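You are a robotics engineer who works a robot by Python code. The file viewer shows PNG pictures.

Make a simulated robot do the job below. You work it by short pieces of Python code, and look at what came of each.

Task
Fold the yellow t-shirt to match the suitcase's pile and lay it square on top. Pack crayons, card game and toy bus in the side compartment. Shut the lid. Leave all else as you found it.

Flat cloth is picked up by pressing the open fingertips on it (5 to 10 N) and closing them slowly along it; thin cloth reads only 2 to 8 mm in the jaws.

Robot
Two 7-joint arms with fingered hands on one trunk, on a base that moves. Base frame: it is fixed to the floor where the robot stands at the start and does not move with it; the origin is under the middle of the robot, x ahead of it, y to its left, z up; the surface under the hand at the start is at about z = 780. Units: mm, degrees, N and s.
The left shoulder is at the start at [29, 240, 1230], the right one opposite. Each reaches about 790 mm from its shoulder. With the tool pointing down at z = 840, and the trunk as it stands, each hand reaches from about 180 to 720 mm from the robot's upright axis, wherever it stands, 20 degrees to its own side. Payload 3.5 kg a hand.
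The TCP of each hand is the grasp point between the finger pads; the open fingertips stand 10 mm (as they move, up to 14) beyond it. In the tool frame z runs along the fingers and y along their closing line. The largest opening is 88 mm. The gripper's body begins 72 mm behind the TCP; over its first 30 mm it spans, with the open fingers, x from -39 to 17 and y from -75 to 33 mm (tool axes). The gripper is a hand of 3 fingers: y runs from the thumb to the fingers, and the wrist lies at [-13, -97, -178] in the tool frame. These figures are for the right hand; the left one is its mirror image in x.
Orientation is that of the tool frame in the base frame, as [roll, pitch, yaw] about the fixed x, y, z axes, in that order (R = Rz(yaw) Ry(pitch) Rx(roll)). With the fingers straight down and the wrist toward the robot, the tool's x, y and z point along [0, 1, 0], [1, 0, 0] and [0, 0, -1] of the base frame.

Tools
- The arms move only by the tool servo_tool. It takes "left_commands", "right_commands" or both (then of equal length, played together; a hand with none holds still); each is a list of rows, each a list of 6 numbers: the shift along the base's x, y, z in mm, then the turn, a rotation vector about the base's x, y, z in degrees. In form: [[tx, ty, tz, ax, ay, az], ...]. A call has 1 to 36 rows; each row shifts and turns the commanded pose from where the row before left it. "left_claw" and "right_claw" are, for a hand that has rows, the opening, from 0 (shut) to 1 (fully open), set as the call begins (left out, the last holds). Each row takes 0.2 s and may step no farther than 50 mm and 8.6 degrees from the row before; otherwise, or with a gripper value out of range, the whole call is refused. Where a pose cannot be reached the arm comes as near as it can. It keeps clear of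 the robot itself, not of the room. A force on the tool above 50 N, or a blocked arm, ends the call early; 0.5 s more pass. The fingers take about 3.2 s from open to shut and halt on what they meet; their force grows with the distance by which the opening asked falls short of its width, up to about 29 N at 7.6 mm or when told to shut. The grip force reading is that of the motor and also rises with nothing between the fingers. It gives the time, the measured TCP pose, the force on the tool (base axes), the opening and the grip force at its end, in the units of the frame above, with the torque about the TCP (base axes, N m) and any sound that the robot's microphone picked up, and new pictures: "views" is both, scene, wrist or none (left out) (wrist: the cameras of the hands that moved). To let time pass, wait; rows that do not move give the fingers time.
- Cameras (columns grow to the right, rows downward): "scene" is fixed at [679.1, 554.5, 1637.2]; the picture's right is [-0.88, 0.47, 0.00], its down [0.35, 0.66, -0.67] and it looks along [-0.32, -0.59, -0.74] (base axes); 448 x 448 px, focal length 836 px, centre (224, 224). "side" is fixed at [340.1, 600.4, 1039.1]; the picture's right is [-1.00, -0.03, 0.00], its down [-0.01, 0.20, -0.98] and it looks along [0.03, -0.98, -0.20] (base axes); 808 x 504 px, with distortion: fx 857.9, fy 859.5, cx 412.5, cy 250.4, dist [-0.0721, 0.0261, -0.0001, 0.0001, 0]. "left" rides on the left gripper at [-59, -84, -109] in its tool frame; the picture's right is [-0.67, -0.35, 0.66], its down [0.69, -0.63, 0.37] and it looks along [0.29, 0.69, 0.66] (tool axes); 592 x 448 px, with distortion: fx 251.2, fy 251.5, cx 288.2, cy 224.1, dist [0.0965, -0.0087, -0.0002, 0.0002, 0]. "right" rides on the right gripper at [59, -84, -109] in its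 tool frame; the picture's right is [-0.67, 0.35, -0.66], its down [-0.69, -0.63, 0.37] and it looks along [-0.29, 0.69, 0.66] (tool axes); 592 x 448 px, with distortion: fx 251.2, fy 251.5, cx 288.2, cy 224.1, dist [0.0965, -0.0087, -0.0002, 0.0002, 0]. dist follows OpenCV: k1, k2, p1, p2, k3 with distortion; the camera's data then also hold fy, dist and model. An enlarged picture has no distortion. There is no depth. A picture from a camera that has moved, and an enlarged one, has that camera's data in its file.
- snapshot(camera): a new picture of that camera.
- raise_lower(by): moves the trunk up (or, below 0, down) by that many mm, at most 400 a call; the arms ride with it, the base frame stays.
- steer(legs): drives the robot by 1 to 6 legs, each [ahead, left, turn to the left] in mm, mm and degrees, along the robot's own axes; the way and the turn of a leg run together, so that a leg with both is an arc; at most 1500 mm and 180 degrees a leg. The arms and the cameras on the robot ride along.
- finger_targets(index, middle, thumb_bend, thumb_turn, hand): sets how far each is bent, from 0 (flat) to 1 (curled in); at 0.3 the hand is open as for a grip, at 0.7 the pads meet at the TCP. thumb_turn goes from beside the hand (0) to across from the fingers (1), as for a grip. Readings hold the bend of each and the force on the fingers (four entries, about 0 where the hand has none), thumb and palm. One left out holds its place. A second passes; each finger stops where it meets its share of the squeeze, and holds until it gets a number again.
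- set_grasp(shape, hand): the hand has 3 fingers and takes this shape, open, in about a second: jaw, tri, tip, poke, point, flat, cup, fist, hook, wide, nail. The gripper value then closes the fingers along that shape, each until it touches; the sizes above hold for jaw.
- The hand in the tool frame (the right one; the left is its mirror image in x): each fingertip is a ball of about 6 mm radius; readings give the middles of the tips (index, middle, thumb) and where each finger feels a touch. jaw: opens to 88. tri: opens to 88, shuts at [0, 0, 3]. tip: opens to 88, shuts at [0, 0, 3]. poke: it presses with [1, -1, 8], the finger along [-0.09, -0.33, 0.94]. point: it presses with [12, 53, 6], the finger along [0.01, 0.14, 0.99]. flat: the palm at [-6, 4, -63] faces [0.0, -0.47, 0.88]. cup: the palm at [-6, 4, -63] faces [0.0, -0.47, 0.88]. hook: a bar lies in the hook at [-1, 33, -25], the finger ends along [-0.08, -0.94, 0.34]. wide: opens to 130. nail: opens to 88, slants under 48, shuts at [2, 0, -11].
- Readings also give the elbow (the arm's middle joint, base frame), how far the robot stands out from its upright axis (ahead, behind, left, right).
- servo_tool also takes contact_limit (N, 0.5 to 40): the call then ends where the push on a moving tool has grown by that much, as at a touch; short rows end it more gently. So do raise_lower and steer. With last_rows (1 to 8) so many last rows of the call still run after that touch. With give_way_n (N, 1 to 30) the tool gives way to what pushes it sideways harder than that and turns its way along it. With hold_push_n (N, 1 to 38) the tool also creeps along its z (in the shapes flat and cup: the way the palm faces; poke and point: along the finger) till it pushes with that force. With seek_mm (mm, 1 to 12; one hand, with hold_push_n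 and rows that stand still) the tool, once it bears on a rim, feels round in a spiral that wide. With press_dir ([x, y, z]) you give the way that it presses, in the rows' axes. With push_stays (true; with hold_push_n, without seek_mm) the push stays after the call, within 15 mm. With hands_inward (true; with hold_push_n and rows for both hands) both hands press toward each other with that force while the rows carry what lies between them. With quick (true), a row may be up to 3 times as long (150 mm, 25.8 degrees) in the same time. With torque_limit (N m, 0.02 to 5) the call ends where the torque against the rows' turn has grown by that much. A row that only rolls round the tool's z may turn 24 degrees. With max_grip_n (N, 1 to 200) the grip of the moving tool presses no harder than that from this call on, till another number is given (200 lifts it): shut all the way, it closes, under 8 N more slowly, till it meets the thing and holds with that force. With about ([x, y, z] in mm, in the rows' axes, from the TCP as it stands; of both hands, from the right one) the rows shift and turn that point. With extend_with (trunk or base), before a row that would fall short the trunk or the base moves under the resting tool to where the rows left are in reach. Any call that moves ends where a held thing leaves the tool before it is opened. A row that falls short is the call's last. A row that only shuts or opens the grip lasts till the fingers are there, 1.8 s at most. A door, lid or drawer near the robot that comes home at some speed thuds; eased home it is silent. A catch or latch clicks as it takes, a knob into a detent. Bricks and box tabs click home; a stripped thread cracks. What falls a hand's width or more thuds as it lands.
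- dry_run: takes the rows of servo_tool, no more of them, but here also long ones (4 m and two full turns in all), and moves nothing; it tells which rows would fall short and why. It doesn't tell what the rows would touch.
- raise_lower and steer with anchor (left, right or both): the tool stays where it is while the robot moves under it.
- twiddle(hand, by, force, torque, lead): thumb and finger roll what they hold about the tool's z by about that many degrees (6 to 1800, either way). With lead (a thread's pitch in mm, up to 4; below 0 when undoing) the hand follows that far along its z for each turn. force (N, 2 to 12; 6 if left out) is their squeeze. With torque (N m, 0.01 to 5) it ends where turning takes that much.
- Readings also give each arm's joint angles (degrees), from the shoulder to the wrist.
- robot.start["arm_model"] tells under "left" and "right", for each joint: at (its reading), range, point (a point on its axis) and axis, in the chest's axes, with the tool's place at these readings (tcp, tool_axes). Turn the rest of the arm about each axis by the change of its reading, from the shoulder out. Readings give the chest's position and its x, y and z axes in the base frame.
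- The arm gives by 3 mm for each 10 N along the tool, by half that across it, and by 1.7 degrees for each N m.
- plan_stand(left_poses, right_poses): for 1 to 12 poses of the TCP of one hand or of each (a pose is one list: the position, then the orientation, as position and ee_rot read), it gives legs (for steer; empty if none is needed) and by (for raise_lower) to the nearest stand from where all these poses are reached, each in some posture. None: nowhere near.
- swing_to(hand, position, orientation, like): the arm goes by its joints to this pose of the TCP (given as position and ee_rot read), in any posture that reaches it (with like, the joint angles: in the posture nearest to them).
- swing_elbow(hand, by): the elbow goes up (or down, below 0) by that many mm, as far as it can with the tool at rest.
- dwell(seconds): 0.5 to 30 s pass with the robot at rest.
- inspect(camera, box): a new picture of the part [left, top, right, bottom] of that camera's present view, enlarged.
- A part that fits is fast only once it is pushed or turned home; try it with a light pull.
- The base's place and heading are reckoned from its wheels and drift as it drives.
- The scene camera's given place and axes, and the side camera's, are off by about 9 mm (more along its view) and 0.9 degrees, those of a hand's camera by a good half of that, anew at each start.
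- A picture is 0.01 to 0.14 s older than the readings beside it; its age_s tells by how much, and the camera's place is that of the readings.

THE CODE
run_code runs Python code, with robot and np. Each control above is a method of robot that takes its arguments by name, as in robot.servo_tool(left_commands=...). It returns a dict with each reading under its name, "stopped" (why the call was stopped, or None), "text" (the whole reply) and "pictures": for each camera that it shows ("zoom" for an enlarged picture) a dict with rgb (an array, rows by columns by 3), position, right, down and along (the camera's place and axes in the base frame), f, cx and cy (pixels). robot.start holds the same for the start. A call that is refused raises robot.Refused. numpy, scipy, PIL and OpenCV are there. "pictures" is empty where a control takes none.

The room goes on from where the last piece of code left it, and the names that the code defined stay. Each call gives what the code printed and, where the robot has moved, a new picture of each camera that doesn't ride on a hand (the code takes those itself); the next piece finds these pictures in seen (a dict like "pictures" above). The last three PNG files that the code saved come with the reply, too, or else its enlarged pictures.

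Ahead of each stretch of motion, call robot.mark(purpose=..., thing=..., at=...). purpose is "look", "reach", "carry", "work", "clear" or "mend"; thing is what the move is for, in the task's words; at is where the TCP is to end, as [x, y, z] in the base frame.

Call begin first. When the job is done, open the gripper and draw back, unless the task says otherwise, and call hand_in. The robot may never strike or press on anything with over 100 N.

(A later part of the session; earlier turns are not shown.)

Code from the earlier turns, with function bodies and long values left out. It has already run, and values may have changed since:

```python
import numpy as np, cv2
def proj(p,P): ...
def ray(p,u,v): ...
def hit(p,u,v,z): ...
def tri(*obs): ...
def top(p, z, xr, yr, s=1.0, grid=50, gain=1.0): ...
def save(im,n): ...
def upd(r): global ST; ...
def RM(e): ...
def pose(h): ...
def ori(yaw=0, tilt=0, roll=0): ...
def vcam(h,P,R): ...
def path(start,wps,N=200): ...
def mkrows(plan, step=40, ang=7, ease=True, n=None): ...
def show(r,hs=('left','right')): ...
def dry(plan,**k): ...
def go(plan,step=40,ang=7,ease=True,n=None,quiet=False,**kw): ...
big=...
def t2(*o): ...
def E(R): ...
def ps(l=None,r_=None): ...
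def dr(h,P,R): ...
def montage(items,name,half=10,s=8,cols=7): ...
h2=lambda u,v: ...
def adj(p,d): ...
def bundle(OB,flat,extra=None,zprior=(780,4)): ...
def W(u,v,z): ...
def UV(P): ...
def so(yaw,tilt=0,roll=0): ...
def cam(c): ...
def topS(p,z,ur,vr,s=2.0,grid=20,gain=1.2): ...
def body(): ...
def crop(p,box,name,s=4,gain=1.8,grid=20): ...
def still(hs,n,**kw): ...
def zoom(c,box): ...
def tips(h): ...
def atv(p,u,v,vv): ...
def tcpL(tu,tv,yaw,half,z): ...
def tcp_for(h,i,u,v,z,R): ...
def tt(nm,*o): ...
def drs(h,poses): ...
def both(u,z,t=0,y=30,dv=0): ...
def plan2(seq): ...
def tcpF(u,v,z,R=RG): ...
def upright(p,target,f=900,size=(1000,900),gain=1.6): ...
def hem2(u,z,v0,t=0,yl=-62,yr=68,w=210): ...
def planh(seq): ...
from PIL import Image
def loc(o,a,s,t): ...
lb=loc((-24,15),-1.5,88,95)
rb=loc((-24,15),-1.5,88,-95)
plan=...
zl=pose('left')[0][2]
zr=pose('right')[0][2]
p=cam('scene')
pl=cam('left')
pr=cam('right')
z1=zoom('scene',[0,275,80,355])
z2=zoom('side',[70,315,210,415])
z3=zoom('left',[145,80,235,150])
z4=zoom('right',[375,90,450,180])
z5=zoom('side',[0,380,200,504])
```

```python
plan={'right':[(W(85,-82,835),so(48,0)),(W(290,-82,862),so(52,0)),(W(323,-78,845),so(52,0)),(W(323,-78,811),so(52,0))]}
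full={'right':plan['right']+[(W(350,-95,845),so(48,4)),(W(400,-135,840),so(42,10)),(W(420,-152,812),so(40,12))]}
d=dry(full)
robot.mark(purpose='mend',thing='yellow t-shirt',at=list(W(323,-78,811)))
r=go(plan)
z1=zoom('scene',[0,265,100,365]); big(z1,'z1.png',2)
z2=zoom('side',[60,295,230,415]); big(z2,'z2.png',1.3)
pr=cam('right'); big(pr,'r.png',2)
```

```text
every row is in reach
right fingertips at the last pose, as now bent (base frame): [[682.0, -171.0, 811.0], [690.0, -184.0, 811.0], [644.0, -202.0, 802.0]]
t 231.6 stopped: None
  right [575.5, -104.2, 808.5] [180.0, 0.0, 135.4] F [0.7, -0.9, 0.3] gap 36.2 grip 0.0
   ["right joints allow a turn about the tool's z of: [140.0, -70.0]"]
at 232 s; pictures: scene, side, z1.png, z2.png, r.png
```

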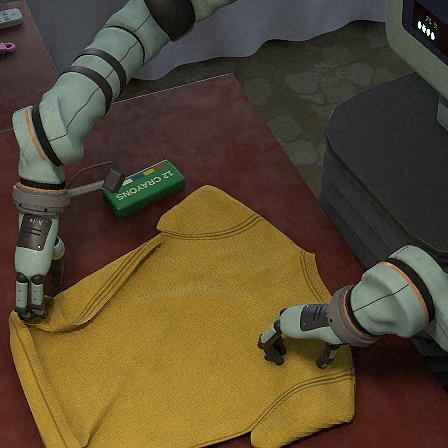

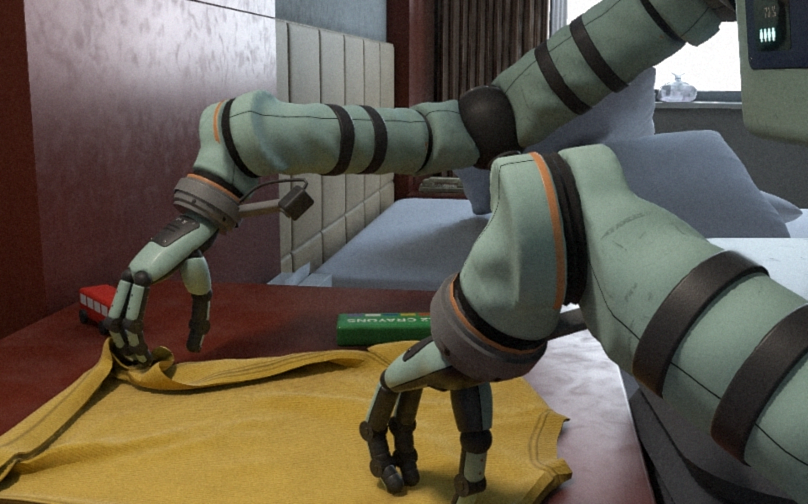

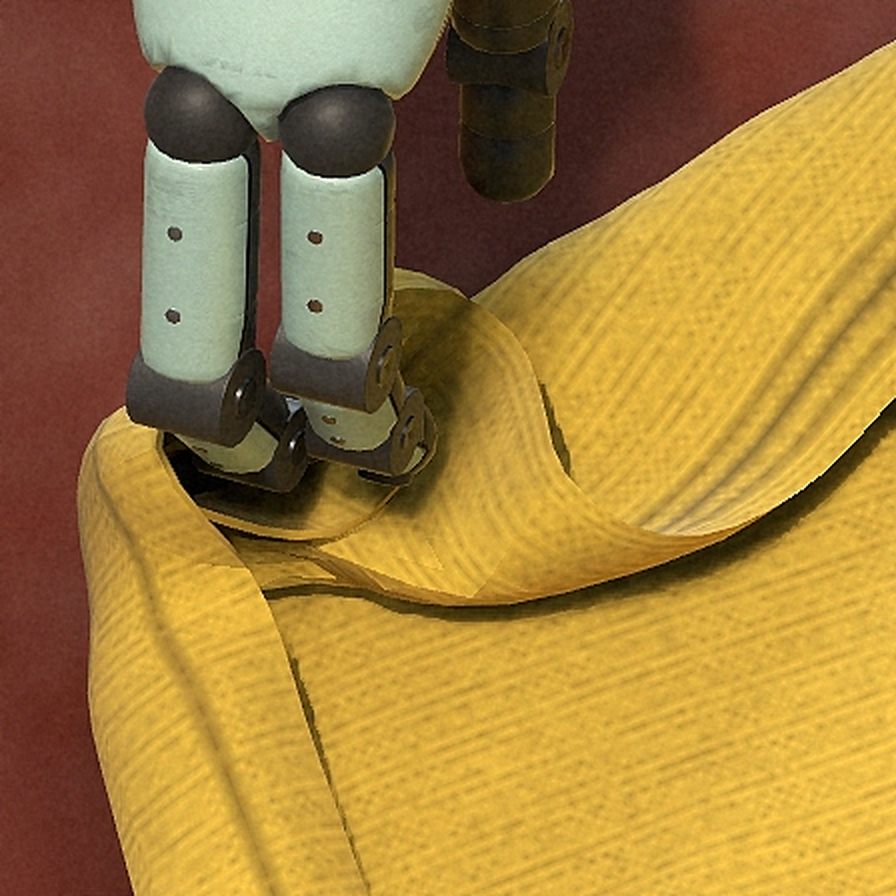

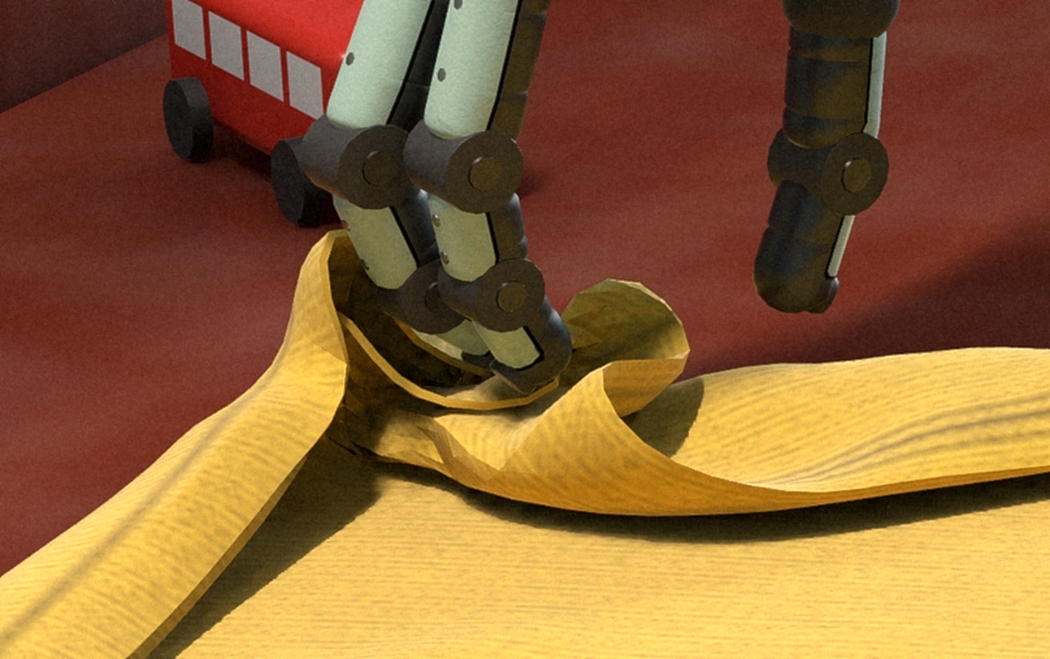

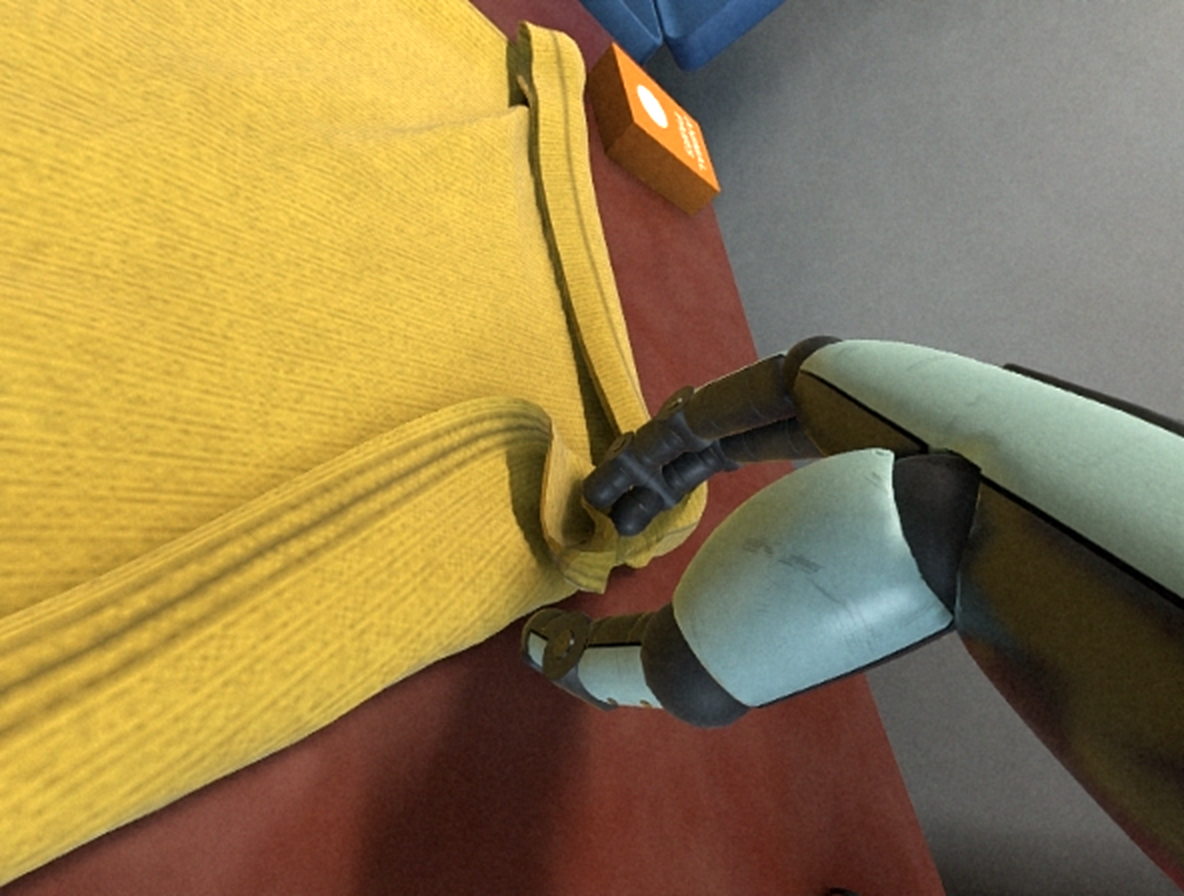

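```python
P,Rr=pose('right')
r=robot.servo_tool(right_commands=[[0,0,-1.5,0,0,0]]*2+[[0]*6]*6,right_claw=0); upd(r); show(r)
r=go({'right':[(W(335,-88,840),so(50,3)),(W(365,-110,848),so(46,6))]},step=25)
z1=zoom('scene',[0,230,160,390]); big(z1,'z1.png',2)
pr=cam('right'); big(pr,'r.png',2)
pl=cam('left'); big(pl,'l.png',2)
```

```text
t 234.5 stopped: None
  left [341.6, 109.7, 791.2] [179.8, 0.2, 46.6] F [1.7, -0.1, 4.0] gap 35.9 grip 0.0
  right [576.3, -103.9, 805.0] [180.0, 0.0, 135.4] F [0.2, -0.3, -0.2] gap 0.0 grip 29.1
   ["right joints allow a turn about the tool's z of: [140.0, -60.0]"]
t 235.8 stopped: None
  right [613.5, -140.9, 847.9] [174.2, -0.2, 129.4] F [-1.6, 1.0, 1.0] gap 0.0 grip 3.2
   ["right joints allow a turn about the tool's z of: [140.0, -60.0]"]
at 236 s; pictures: scene, side, z1.png, r.png, l.png
```

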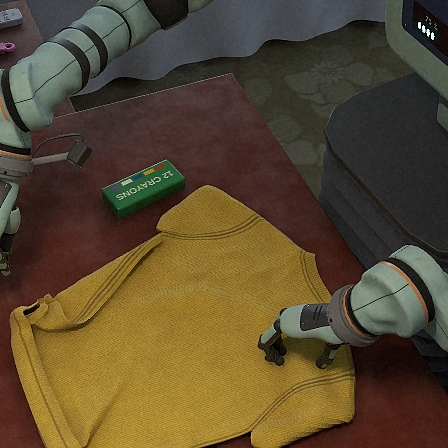

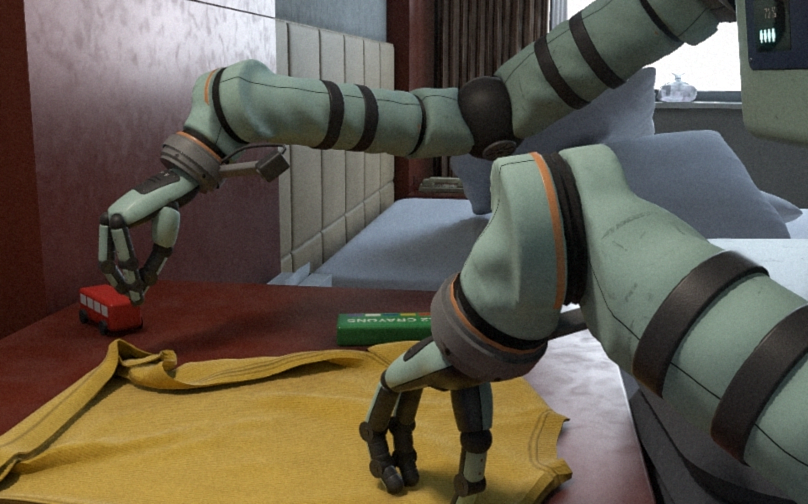

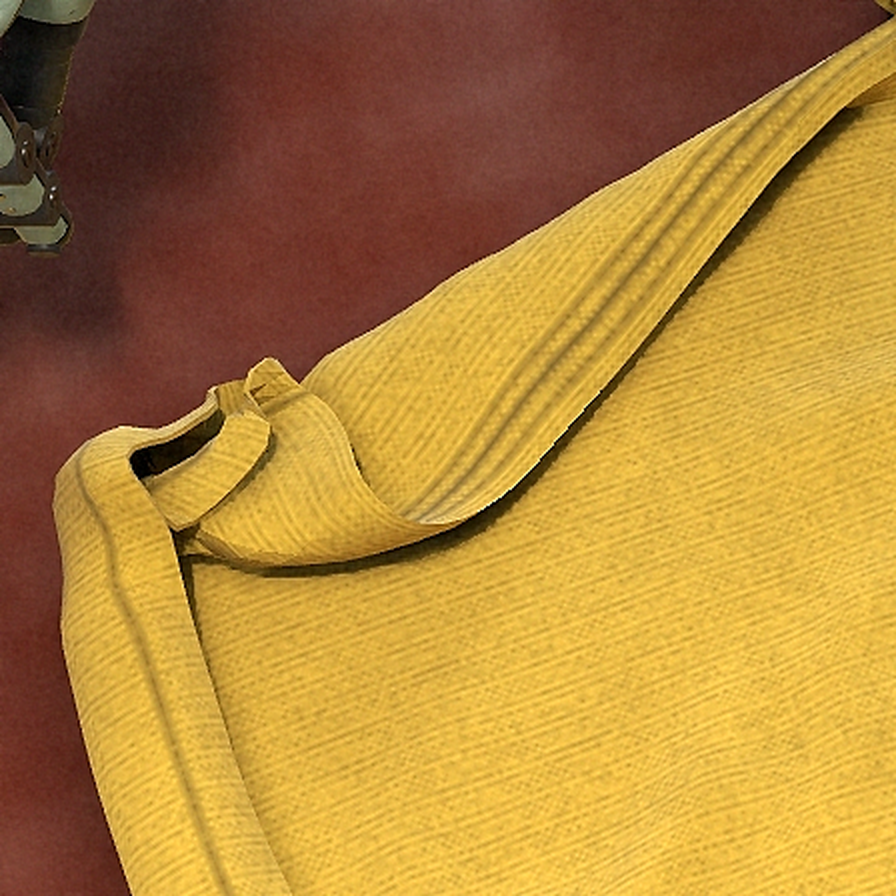

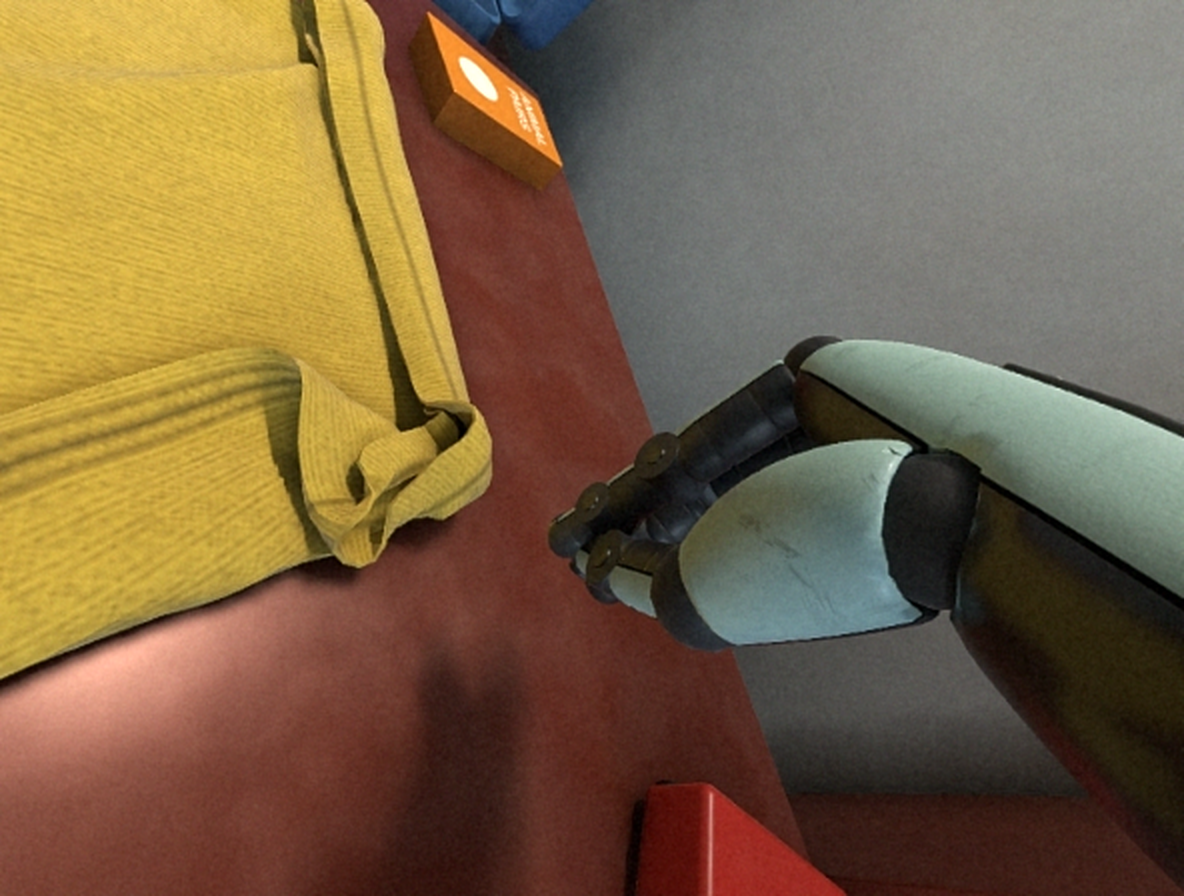

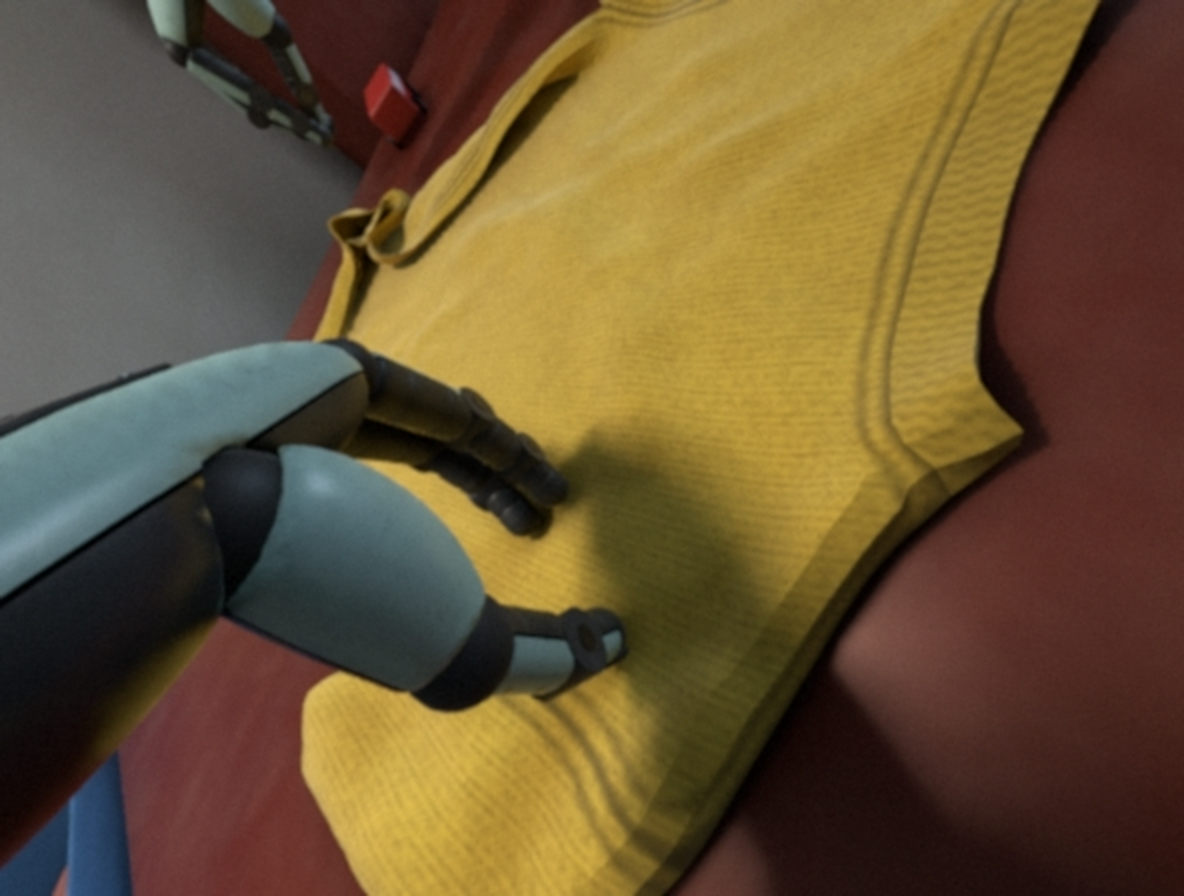

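```python
Rp=so(12,30)
def tcp_tip(tool_pt,u,v,z,R): return W(u,v,z)-R.apply(np.array(tool_pt,float))
th=[0,-37,2.5]
plan={'right':[(tcp_tip(th,312,-45,840,so(22,20)),so(22,20)),(tcp_tip(th,318,-18,800,Rp),Rp)]}
full={'right':plan['right']+[(tcp_tip(th,330,-18,790,Rp),Rp),(tcp_tip(th,415,-22,790,Rp),Rp),(tcp_tip(th,428,-22,795,Rp),Rp)]}
d=dry(full)
robot.mark(purpose='mend',thing='yellow t-shirt',at=list(full['right'][-1][0]))
r=go(plan,right_claw=0.7,n=11)
print(tips('right')); body()
s=cam('side'); z2=zoom('side',[0,260,260,460]); big(z2,'z2.png',1.3)
```

```text
every row is in reach
right fingertips at the last pose, as now bent (base frame): [[720.0, -49.0, 813.0], [718.0, -66.0, 813.0], [717.0, -57.0, 817.0]]
t 239.1 stopped: None
  right [607.9, -39.9, 820.8] [150.0, 0.5, 95.6] F [-0.7, -1.0, -0.6] gap 59.7 grip 0.0
   ["right joints allow a turn about the tool's z of: [40.0, -250.0]"]
[[378.1, 0.8, 836.3], [383.0, -14.3, 835.8], [317.8, -17.4, 800.1]]
chest [10.7, 0.4, 1159.6] [[0.992, -0.0, -0.129], [0.0, 1.0, -0.0], [0.129, 0.0, 0.992]] elb [83.0, 381.0, 890.0] [226.0, -265.0, 906.0] travel [-236.0, 218.0] out [650.0, 230.0, 460.0, 340.0] base [4.1, -0.2, -0.2]
 q [8.0, 31.0, -30.4, 130.6, 51.9, -88.6, 30.4] [36.5, 12.2, -36.7, 85.1, -6.8, -59.8, 70.7]
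at 239 s; pictures: scene, side, z2.png
```

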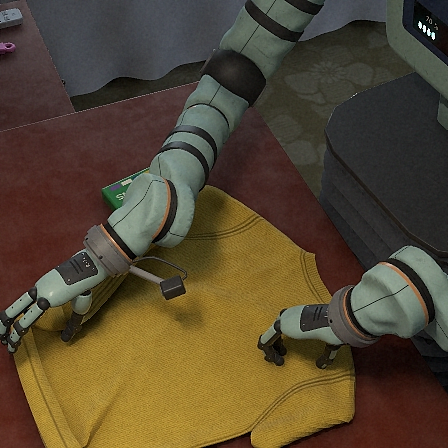

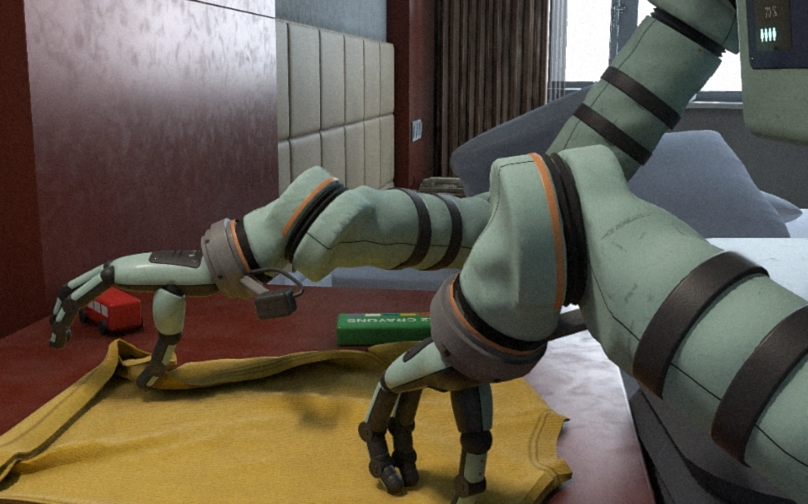

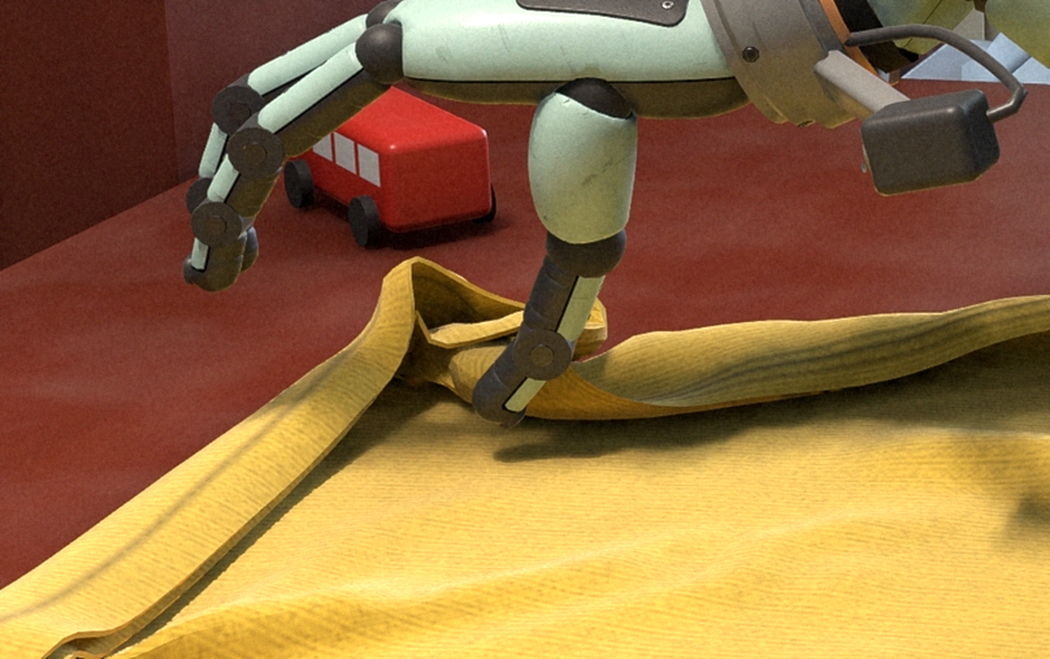

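```python
r=go({'right':[(tcp_for('right',2,332,-20,791,Rp),Rp),(tcp_for('right',2,408,-24,791,Rp),Rp)]},step=12)
print(tips('right'))
z2=zoom('side',[0,260,260,460]); big(z2,'z2.png',1.3)
pr=cam('right'); big(pr,'r.png',2)
```

```text
t 241.6 stopped: None
  right [696.8, -57.0, 811.9] [150.2, -0.2, 95.6] F [-1.2, 1.0, 0.0] gap 59.7 grip 0.0
   ["right joints allow a turn about the tool's z of: [60.0, -80.0]"]
[[468.5, -6.4, 827.4], [473.4, -21.5, 826.7], [407.9, -24.2, 791.3]]
at 242 s; pictures: scene, side, z2.png, r.png
```

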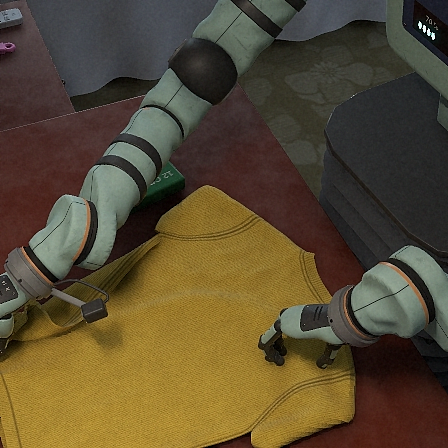

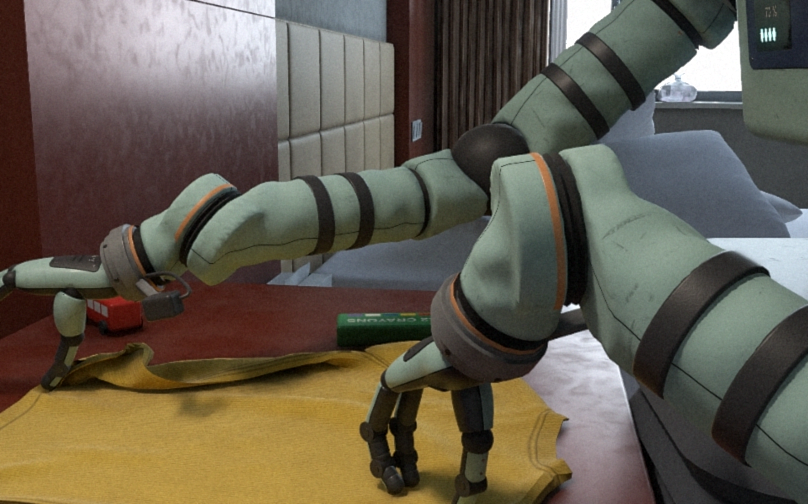

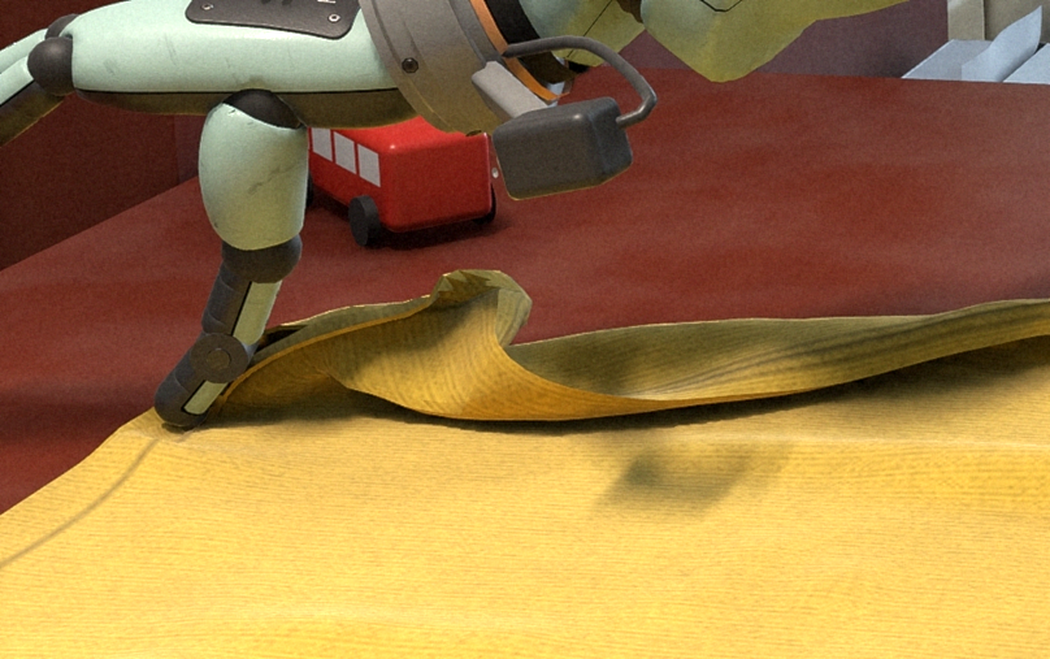

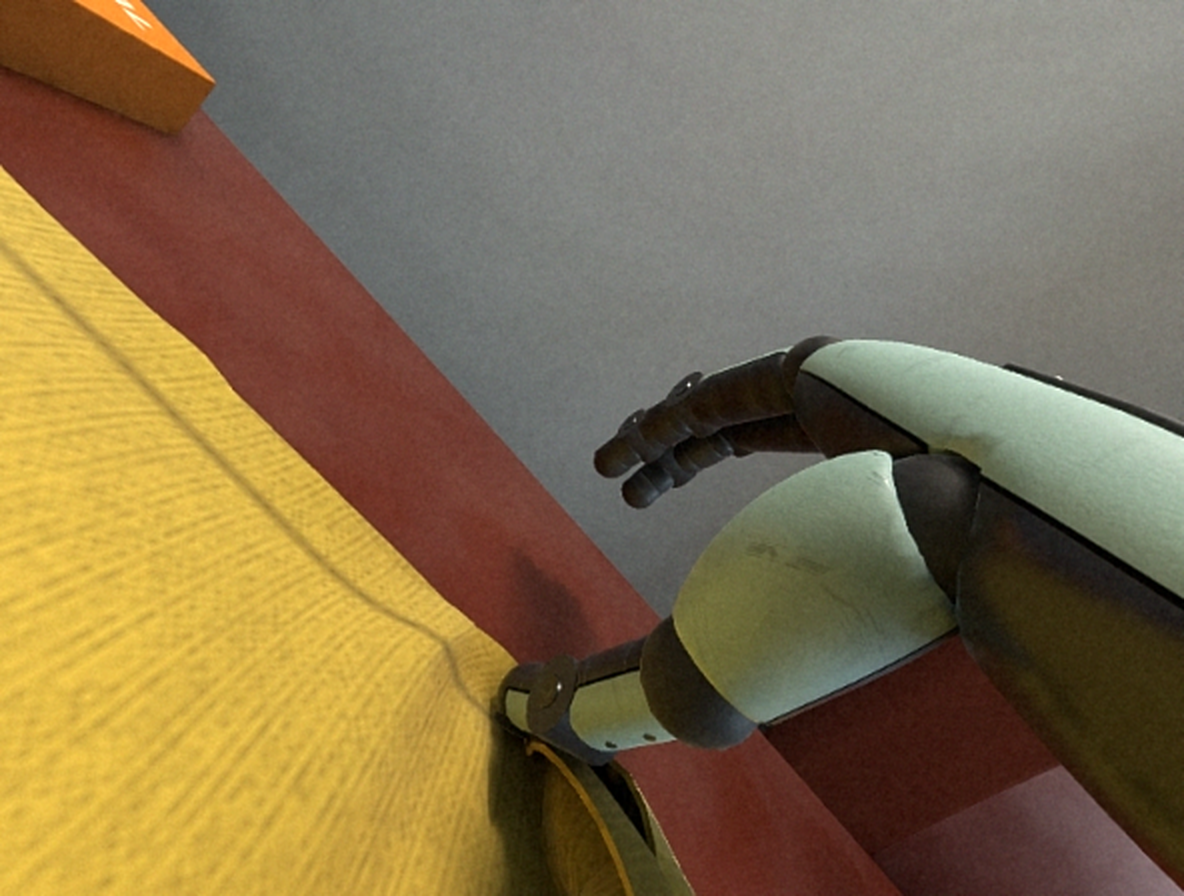

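```python
p=cam('scene')
Image.fromarray(topS(p,783,(-90,520),(-330,330),1.6,50)).save('top.png')
z3=zoom('left',[120,60,300,190]); big(z3,'z3.png',1.6)
z1=zoom('scene',[0,250,140,390]); big(z1,'z1.png',2)
```

```text
at 242 s; pictures: top.png, z3.png, z1.png
```

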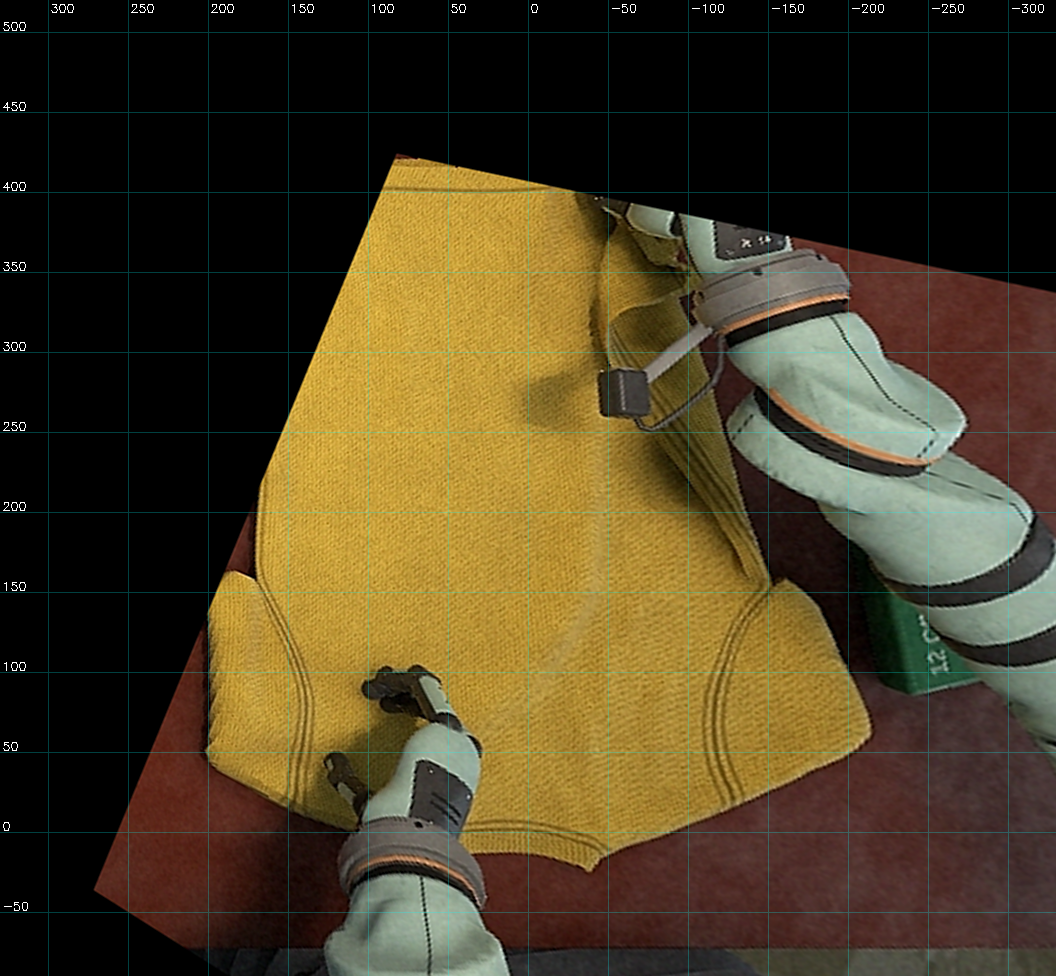

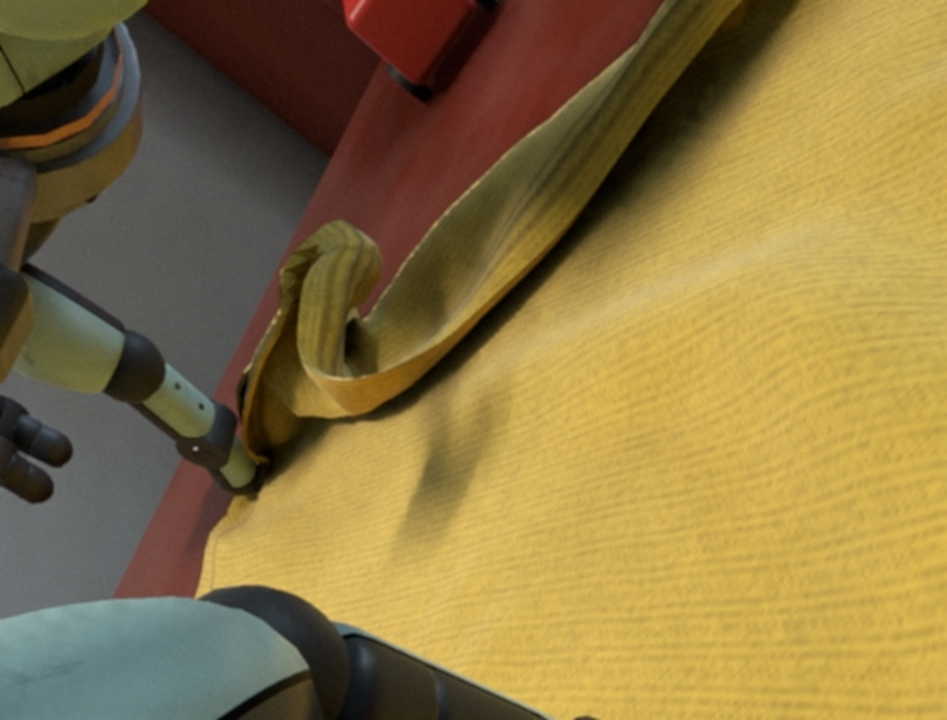

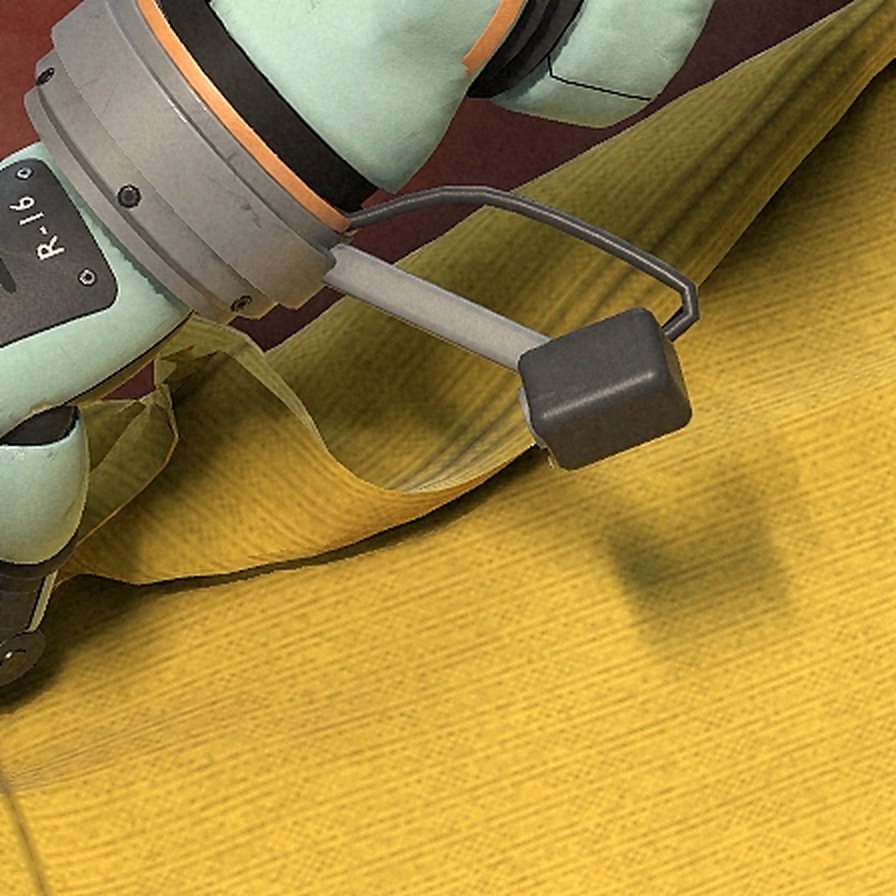

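```python
Rq=so(10,28)
plan={'right':[(tcp_for('right',2,398,-50,791.5,Rp),Rp),(tcp_for('right',2,392,-140,792,Rq),Rq)]}
d=dry(plan)
r=go(plan,step=14)
print(tips('right'))
z2=zoom('side',[0,260,260,460]); big(z2,'z2.png',1.3)
p=cam('scene')
Image.fromarray(topS(p,783,(-90,520),(-330,330),1.6,50)).save('top.png')
pr=cam('right'); big(pr,'r.png',2)
```

```text
every row is in reach
right fingertips at the last pose, as now bent (base frame): [[702.0, -164.0, 826.0], [704.0, -179.0, 825.0], [636.0, -173.0, 791.0]]
t 244.6 stopped: None
  right [668.8, -171.5, 811.3] [151.7, 0.1, 93.6] F [-0.2, 2.4, -0.2] gap 59.7 grip 0.0
   ["right joints allow a turn about the tool's z of: [110.0, -110.0]"]
[[454.3, -124.2, 825.9], [458.6, -139.5, 825.2], [392.3, -140.2, 791.6]]
at 245 s; pictures: scene, side, z2.png, top.png, r.png
```

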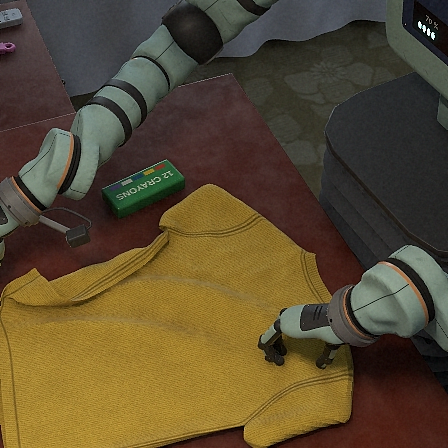

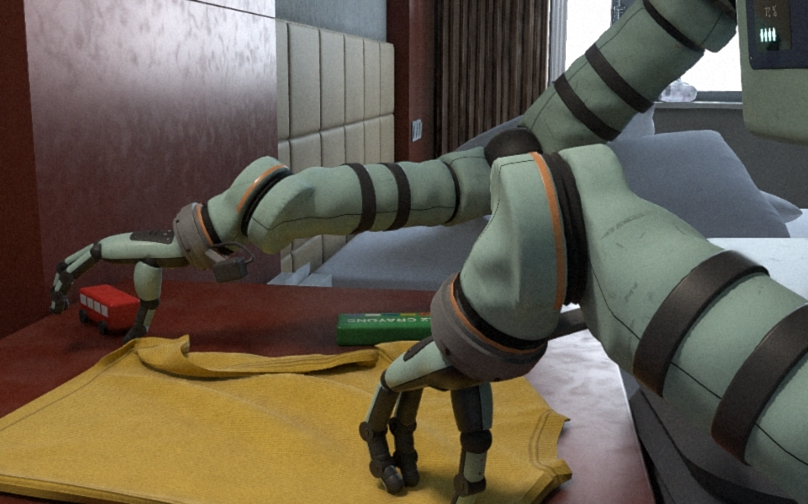

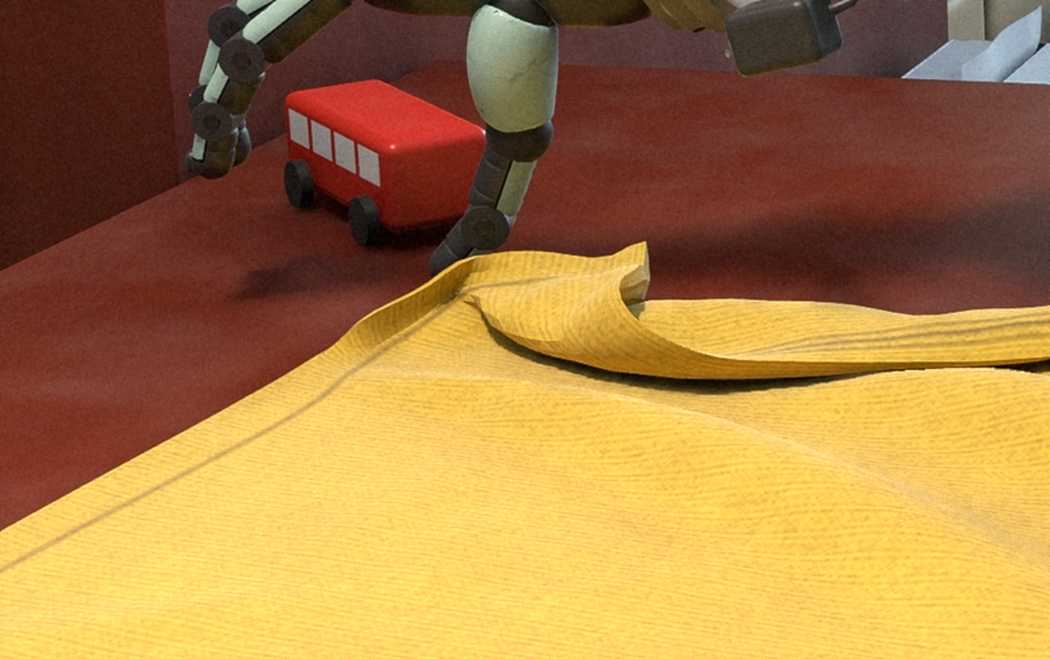

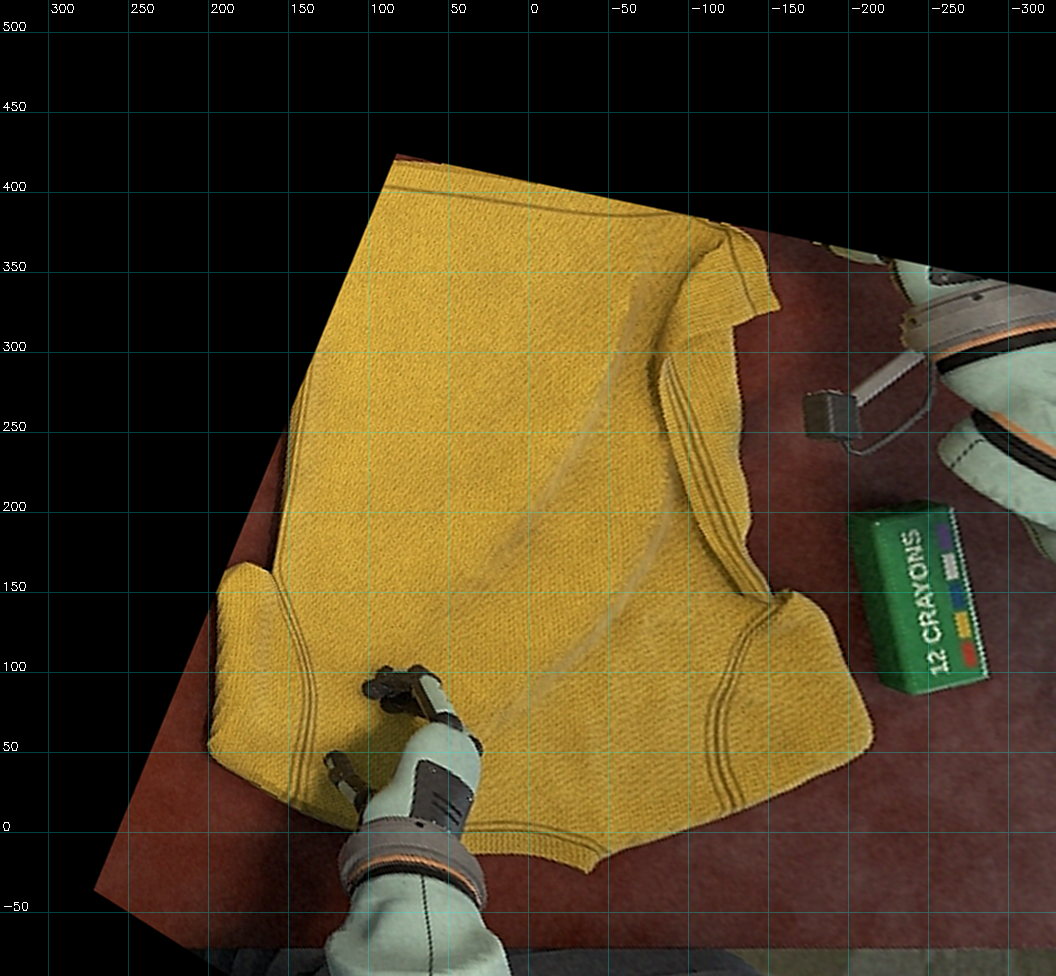

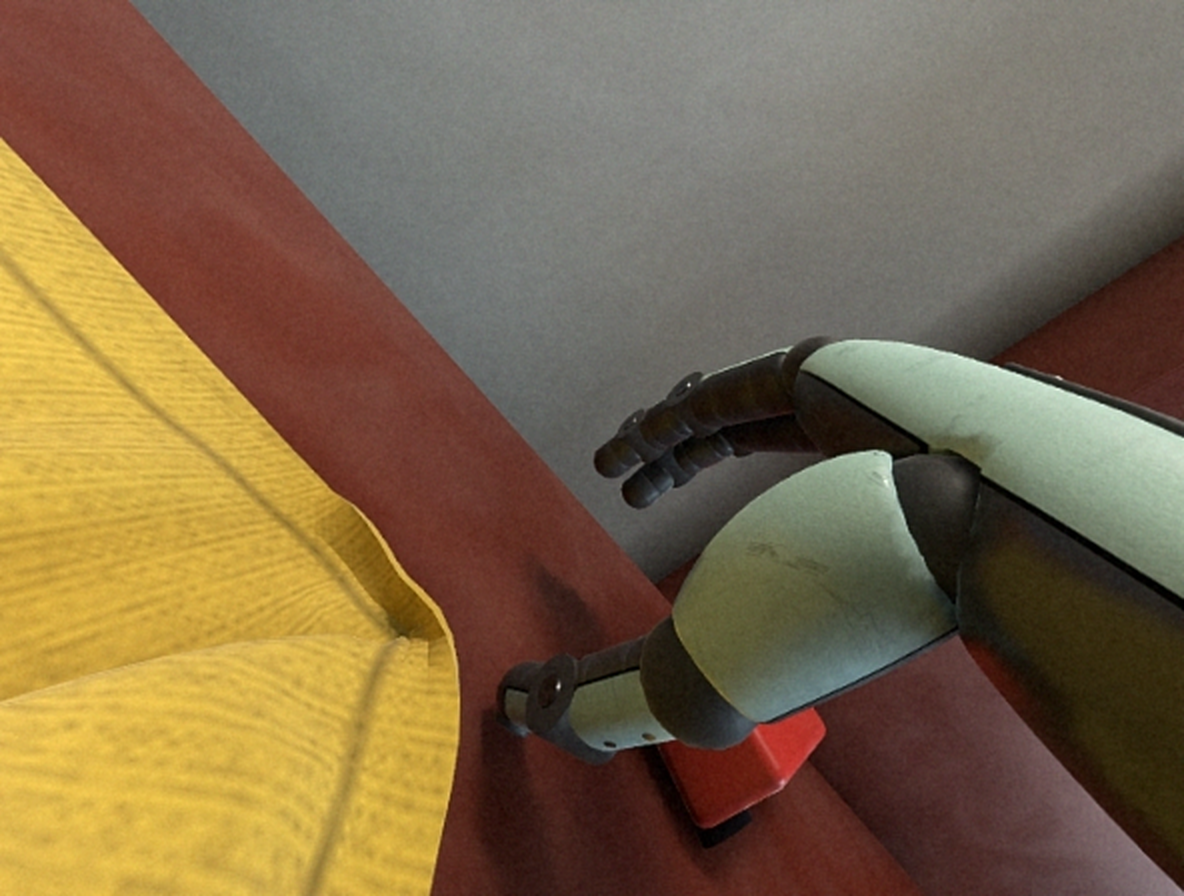

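```python
Rh=so(75,-20)
fi=[-2,37,2.5]
plan={'left':[(W(90,110,835),so(-38,2)),(W(250,115,875),so(-45,6)),(W(365,112,870),so(-50,10))],
      'right':[(W(415,-135,850),so(20,20)),(W(370,-115,875),so(50,0)),(tcp_tip(fi,318,-50,845,Rh),Rh)]}
full={'left':plan['left']+[(W(390,105,797),so(-50,10))]*2,'right':plan['right']+[(tcp_tip(fi,318,-55,790,Rh),Rh),(tcp_tip(fi,330,-175,790,Rh),Rh)]}
d=dry(full)
for yw,tl in [(-50,10),(-60,10),(-70,10),(-40,15),(-50,20),(-60,20),(-45,0)]:
    print(yw,tl,drs('left',[(W(365,112,870),so(yw,tl)),(W(390,105,795),so(yw,tl)),(W(380,40,860),so(yw,tl)),(W(372,-25,805),so(yw,tl))]))
```

```text
every row is in reach
left fingertips at the last pose, as now bent (base frame): [[671.0, 49.0, 796.0], [684.0, 57.0, 796.0], [650.0, 90.0, 788.0]]
right fingertips at the last pose, as now bent (base frame): [[565.0, -199.0, 790.0], [579.0, -204.0, 789.0], [544.0, -265.0, 816.0]]
-50 10 every row is in reach
-60 10 left hand would fall short: row 2 (row 2: the arm is stretched; short by 9.0 mm and 0.0 degrees; another posture of the arm reaches the last pose; with extend_with the robot looks for a place from which the rows are in reach)
-70 10 left hand would fall short: row 2, 3, 4 (row 2: the arm is stretched; short by 40.0 mm and 0.0 degrees; the last pose is in reach with the trunk moved by -100.0 mm; with extend_with the robot looks for a place from which the rows 
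-40 15 every row is in reach
-50 20 every row is in reach
-60 20 left hand would fall short: row 2 (row 2: the arm is stretched; short by 6.0 mm and 0.0 degrees; another posture of the arm reaches the last pose; with extend_with the robot looks for a place from which the rows are in reach)
-45 0 every row is in reach
at 245 s; pictures: scene, side
```

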